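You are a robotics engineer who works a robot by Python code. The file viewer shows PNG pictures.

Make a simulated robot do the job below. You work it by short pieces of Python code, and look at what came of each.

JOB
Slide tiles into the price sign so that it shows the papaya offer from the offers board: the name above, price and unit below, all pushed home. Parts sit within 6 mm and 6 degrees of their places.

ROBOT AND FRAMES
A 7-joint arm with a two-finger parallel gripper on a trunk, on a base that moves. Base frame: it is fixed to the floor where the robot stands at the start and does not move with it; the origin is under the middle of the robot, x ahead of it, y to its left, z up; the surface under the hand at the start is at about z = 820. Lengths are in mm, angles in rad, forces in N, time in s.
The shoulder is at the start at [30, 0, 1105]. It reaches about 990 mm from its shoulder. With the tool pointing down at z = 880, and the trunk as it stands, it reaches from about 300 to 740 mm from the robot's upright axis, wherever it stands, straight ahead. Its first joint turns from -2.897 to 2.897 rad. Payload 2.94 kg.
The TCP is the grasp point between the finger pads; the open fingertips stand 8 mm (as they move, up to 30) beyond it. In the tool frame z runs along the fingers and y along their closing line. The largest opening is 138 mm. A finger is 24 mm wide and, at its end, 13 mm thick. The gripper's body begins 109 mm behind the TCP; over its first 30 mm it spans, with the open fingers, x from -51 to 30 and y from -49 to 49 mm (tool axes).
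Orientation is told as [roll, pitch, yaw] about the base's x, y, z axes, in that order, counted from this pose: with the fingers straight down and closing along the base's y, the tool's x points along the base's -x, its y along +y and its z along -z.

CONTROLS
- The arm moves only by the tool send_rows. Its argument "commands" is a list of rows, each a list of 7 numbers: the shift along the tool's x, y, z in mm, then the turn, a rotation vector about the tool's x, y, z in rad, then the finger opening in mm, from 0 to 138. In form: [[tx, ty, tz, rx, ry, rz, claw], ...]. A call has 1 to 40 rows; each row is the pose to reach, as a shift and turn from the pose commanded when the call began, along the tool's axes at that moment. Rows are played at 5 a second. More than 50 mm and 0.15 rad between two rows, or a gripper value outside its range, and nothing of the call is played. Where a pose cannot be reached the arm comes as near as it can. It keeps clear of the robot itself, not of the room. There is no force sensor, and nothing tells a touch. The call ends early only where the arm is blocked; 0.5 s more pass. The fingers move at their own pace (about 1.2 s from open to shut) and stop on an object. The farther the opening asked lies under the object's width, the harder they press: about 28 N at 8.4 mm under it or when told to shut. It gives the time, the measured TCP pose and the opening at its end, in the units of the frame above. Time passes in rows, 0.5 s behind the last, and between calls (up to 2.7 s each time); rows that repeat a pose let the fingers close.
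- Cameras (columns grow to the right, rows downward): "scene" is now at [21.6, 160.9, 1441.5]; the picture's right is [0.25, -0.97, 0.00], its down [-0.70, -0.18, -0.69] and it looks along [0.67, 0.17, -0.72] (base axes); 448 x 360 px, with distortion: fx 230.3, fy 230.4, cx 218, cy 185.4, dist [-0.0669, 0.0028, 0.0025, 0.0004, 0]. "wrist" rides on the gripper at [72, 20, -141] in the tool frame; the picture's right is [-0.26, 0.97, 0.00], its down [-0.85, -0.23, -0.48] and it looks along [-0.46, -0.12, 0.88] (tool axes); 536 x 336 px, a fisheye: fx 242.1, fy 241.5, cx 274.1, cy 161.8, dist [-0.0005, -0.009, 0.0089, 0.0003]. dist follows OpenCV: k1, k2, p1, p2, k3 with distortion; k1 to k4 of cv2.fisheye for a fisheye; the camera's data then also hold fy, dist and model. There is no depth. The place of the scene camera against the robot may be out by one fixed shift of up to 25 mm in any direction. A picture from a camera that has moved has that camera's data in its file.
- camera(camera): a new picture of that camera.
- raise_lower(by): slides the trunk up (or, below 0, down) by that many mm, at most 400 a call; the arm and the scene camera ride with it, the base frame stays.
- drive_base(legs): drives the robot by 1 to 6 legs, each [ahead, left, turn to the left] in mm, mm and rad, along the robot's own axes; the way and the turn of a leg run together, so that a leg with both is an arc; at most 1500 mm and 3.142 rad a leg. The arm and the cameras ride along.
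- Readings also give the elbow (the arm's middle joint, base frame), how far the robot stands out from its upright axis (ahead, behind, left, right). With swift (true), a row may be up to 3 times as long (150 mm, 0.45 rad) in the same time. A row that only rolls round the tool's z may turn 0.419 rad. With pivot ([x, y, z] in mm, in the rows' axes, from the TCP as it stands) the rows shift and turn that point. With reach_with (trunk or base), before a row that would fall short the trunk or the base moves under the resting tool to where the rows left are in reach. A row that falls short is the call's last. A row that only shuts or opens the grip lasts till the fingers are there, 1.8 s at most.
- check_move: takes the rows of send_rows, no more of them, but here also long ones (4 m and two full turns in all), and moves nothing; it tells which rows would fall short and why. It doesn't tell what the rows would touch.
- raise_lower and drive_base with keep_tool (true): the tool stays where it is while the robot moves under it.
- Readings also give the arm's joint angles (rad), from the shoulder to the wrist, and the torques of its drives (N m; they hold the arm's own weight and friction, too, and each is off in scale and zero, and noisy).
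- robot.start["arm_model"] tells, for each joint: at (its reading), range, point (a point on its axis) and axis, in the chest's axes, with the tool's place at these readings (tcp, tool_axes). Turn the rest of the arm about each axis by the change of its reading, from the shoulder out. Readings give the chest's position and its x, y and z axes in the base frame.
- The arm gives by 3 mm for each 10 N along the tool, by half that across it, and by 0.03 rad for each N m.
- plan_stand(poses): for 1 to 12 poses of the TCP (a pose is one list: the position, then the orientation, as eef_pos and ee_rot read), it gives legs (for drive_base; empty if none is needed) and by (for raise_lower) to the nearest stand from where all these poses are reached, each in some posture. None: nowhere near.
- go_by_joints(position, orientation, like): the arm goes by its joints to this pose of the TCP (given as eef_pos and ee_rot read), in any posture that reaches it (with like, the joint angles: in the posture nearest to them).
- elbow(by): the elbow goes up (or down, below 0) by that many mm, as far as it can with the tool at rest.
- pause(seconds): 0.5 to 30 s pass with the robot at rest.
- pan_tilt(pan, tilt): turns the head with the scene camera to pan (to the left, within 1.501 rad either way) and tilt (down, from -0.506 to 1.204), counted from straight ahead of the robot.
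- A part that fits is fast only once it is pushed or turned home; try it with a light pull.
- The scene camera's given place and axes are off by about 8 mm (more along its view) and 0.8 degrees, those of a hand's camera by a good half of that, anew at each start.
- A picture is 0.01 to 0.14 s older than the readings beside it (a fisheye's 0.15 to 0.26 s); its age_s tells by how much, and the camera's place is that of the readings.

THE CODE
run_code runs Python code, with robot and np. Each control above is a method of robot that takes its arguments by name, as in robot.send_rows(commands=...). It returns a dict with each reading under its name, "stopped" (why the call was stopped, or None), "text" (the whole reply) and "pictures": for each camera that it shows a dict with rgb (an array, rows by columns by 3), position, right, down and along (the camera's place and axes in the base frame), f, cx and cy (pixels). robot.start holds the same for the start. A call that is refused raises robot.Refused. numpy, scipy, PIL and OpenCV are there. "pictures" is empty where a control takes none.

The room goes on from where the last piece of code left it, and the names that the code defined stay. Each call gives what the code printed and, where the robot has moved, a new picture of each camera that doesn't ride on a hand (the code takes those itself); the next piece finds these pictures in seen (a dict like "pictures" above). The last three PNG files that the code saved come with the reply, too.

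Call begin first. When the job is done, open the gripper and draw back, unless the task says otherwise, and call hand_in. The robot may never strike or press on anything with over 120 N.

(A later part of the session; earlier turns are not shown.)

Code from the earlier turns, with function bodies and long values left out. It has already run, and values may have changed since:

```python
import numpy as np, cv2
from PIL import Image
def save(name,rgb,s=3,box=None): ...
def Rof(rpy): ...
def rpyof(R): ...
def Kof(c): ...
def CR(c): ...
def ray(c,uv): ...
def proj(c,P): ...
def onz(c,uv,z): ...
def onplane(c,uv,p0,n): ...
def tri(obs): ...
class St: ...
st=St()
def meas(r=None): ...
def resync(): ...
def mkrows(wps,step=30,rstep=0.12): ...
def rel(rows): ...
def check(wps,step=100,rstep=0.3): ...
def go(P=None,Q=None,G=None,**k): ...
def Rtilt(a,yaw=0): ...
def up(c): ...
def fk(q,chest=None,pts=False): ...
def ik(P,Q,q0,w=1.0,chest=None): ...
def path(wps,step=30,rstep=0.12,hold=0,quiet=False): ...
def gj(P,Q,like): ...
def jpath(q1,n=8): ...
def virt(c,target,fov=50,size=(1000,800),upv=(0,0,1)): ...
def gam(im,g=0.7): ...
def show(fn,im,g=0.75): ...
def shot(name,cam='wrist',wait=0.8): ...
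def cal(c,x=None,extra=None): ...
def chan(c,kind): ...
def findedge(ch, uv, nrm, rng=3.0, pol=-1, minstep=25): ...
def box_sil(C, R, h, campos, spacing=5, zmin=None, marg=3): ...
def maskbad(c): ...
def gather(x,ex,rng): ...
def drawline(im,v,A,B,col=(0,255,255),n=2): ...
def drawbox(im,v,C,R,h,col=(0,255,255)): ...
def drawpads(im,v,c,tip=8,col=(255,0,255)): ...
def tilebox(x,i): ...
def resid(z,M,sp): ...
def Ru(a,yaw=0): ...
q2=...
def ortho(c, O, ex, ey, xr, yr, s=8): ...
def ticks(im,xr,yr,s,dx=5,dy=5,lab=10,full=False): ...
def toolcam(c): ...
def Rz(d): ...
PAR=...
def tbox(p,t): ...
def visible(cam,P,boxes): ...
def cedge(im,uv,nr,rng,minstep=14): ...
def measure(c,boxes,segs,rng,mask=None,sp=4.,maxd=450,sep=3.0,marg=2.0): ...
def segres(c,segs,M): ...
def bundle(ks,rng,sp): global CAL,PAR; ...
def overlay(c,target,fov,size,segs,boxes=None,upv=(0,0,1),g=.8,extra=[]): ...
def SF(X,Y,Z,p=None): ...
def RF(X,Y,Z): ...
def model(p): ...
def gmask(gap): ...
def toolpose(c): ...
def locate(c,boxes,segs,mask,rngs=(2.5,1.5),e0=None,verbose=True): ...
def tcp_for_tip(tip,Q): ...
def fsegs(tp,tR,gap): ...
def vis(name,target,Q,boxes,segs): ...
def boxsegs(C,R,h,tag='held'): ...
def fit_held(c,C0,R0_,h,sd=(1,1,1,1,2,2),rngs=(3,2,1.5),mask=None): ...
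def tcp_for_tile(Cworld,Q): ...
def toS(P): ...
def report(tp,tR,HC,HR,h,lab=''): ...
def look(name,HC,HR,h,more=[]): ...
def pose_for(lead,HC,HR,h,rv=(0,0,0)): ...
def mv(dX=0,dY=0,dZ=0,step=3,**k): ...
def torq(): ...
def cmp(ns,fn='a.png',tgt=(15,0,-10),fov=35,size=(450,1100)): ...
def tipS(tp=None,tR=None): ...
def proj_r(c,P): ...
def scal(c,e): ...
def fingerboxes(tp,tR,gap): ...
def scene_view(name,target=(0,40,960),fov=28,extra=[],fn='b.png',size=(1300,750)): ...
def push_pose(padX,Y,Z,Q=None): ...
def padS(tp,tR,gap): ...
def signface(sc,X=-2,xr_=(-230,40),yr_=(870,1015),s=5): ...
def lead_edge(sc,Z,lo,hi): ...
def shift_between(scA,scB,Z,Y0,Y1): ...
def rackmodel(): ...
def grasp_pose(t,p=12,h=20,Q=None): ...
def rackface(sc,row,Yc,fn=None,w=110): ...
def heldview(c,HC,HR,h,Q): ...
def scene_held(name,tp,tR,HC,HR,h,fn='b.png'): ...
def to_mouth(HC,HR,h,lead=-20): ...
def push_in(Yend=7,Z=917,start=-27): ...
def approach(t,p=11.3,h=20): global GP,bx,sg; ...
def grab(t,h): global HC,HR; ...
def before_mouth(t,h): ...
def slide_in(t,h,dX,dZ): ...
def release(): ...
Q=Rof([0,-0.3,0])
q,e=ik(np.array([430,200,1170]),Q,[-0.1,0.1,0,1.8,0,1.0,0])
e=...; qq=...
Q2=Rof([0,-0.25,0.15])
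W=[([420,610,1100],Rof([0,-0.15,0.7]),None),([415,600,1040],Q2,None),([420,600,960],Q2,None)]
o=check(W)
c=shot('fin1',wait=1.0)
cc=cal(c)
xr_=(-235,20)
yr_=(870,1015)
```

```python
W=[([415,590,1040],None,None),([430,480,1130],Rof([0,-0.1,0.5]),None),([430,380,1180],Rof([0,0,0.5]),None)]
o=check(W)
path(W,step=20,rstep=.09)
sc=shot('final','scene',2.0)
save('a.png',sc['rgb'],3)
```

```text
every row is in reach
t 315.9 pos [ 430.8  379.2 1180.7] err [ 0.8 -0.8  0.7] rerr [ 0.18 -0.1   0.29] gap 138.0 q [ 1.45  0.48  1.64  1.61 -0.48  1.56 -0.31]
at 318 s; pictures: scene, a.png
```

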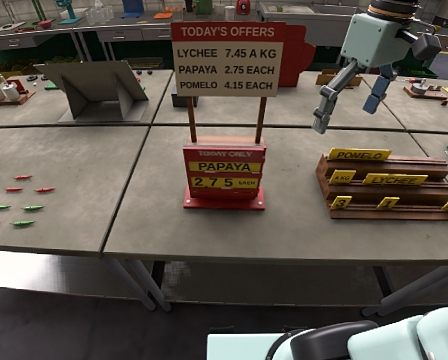

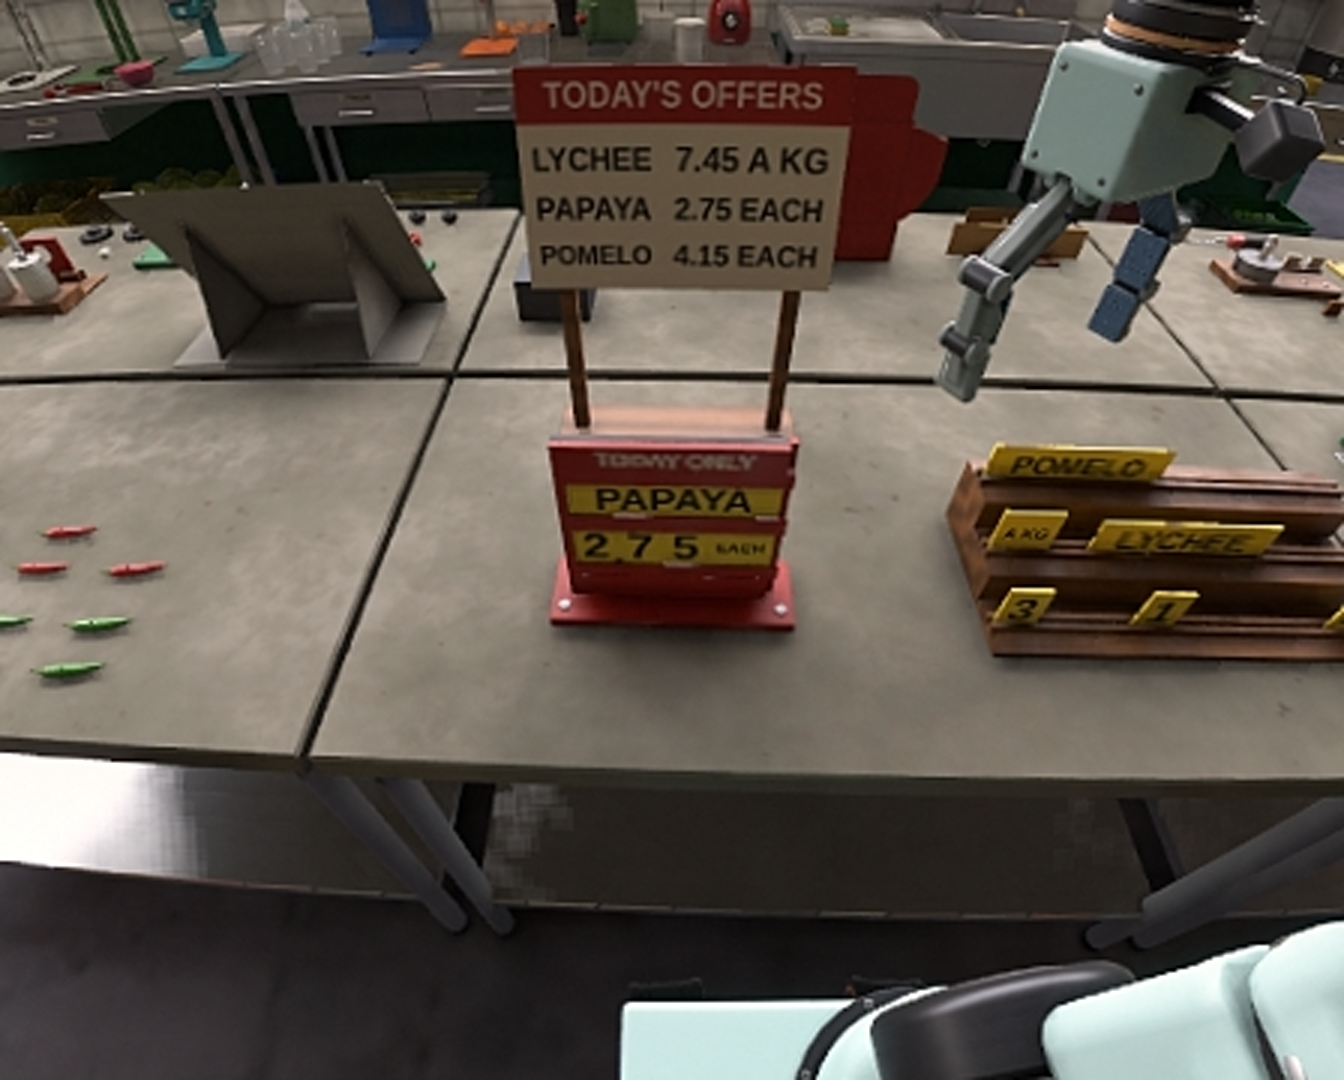

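Request:
hand_in()

```text
Handed in.
```

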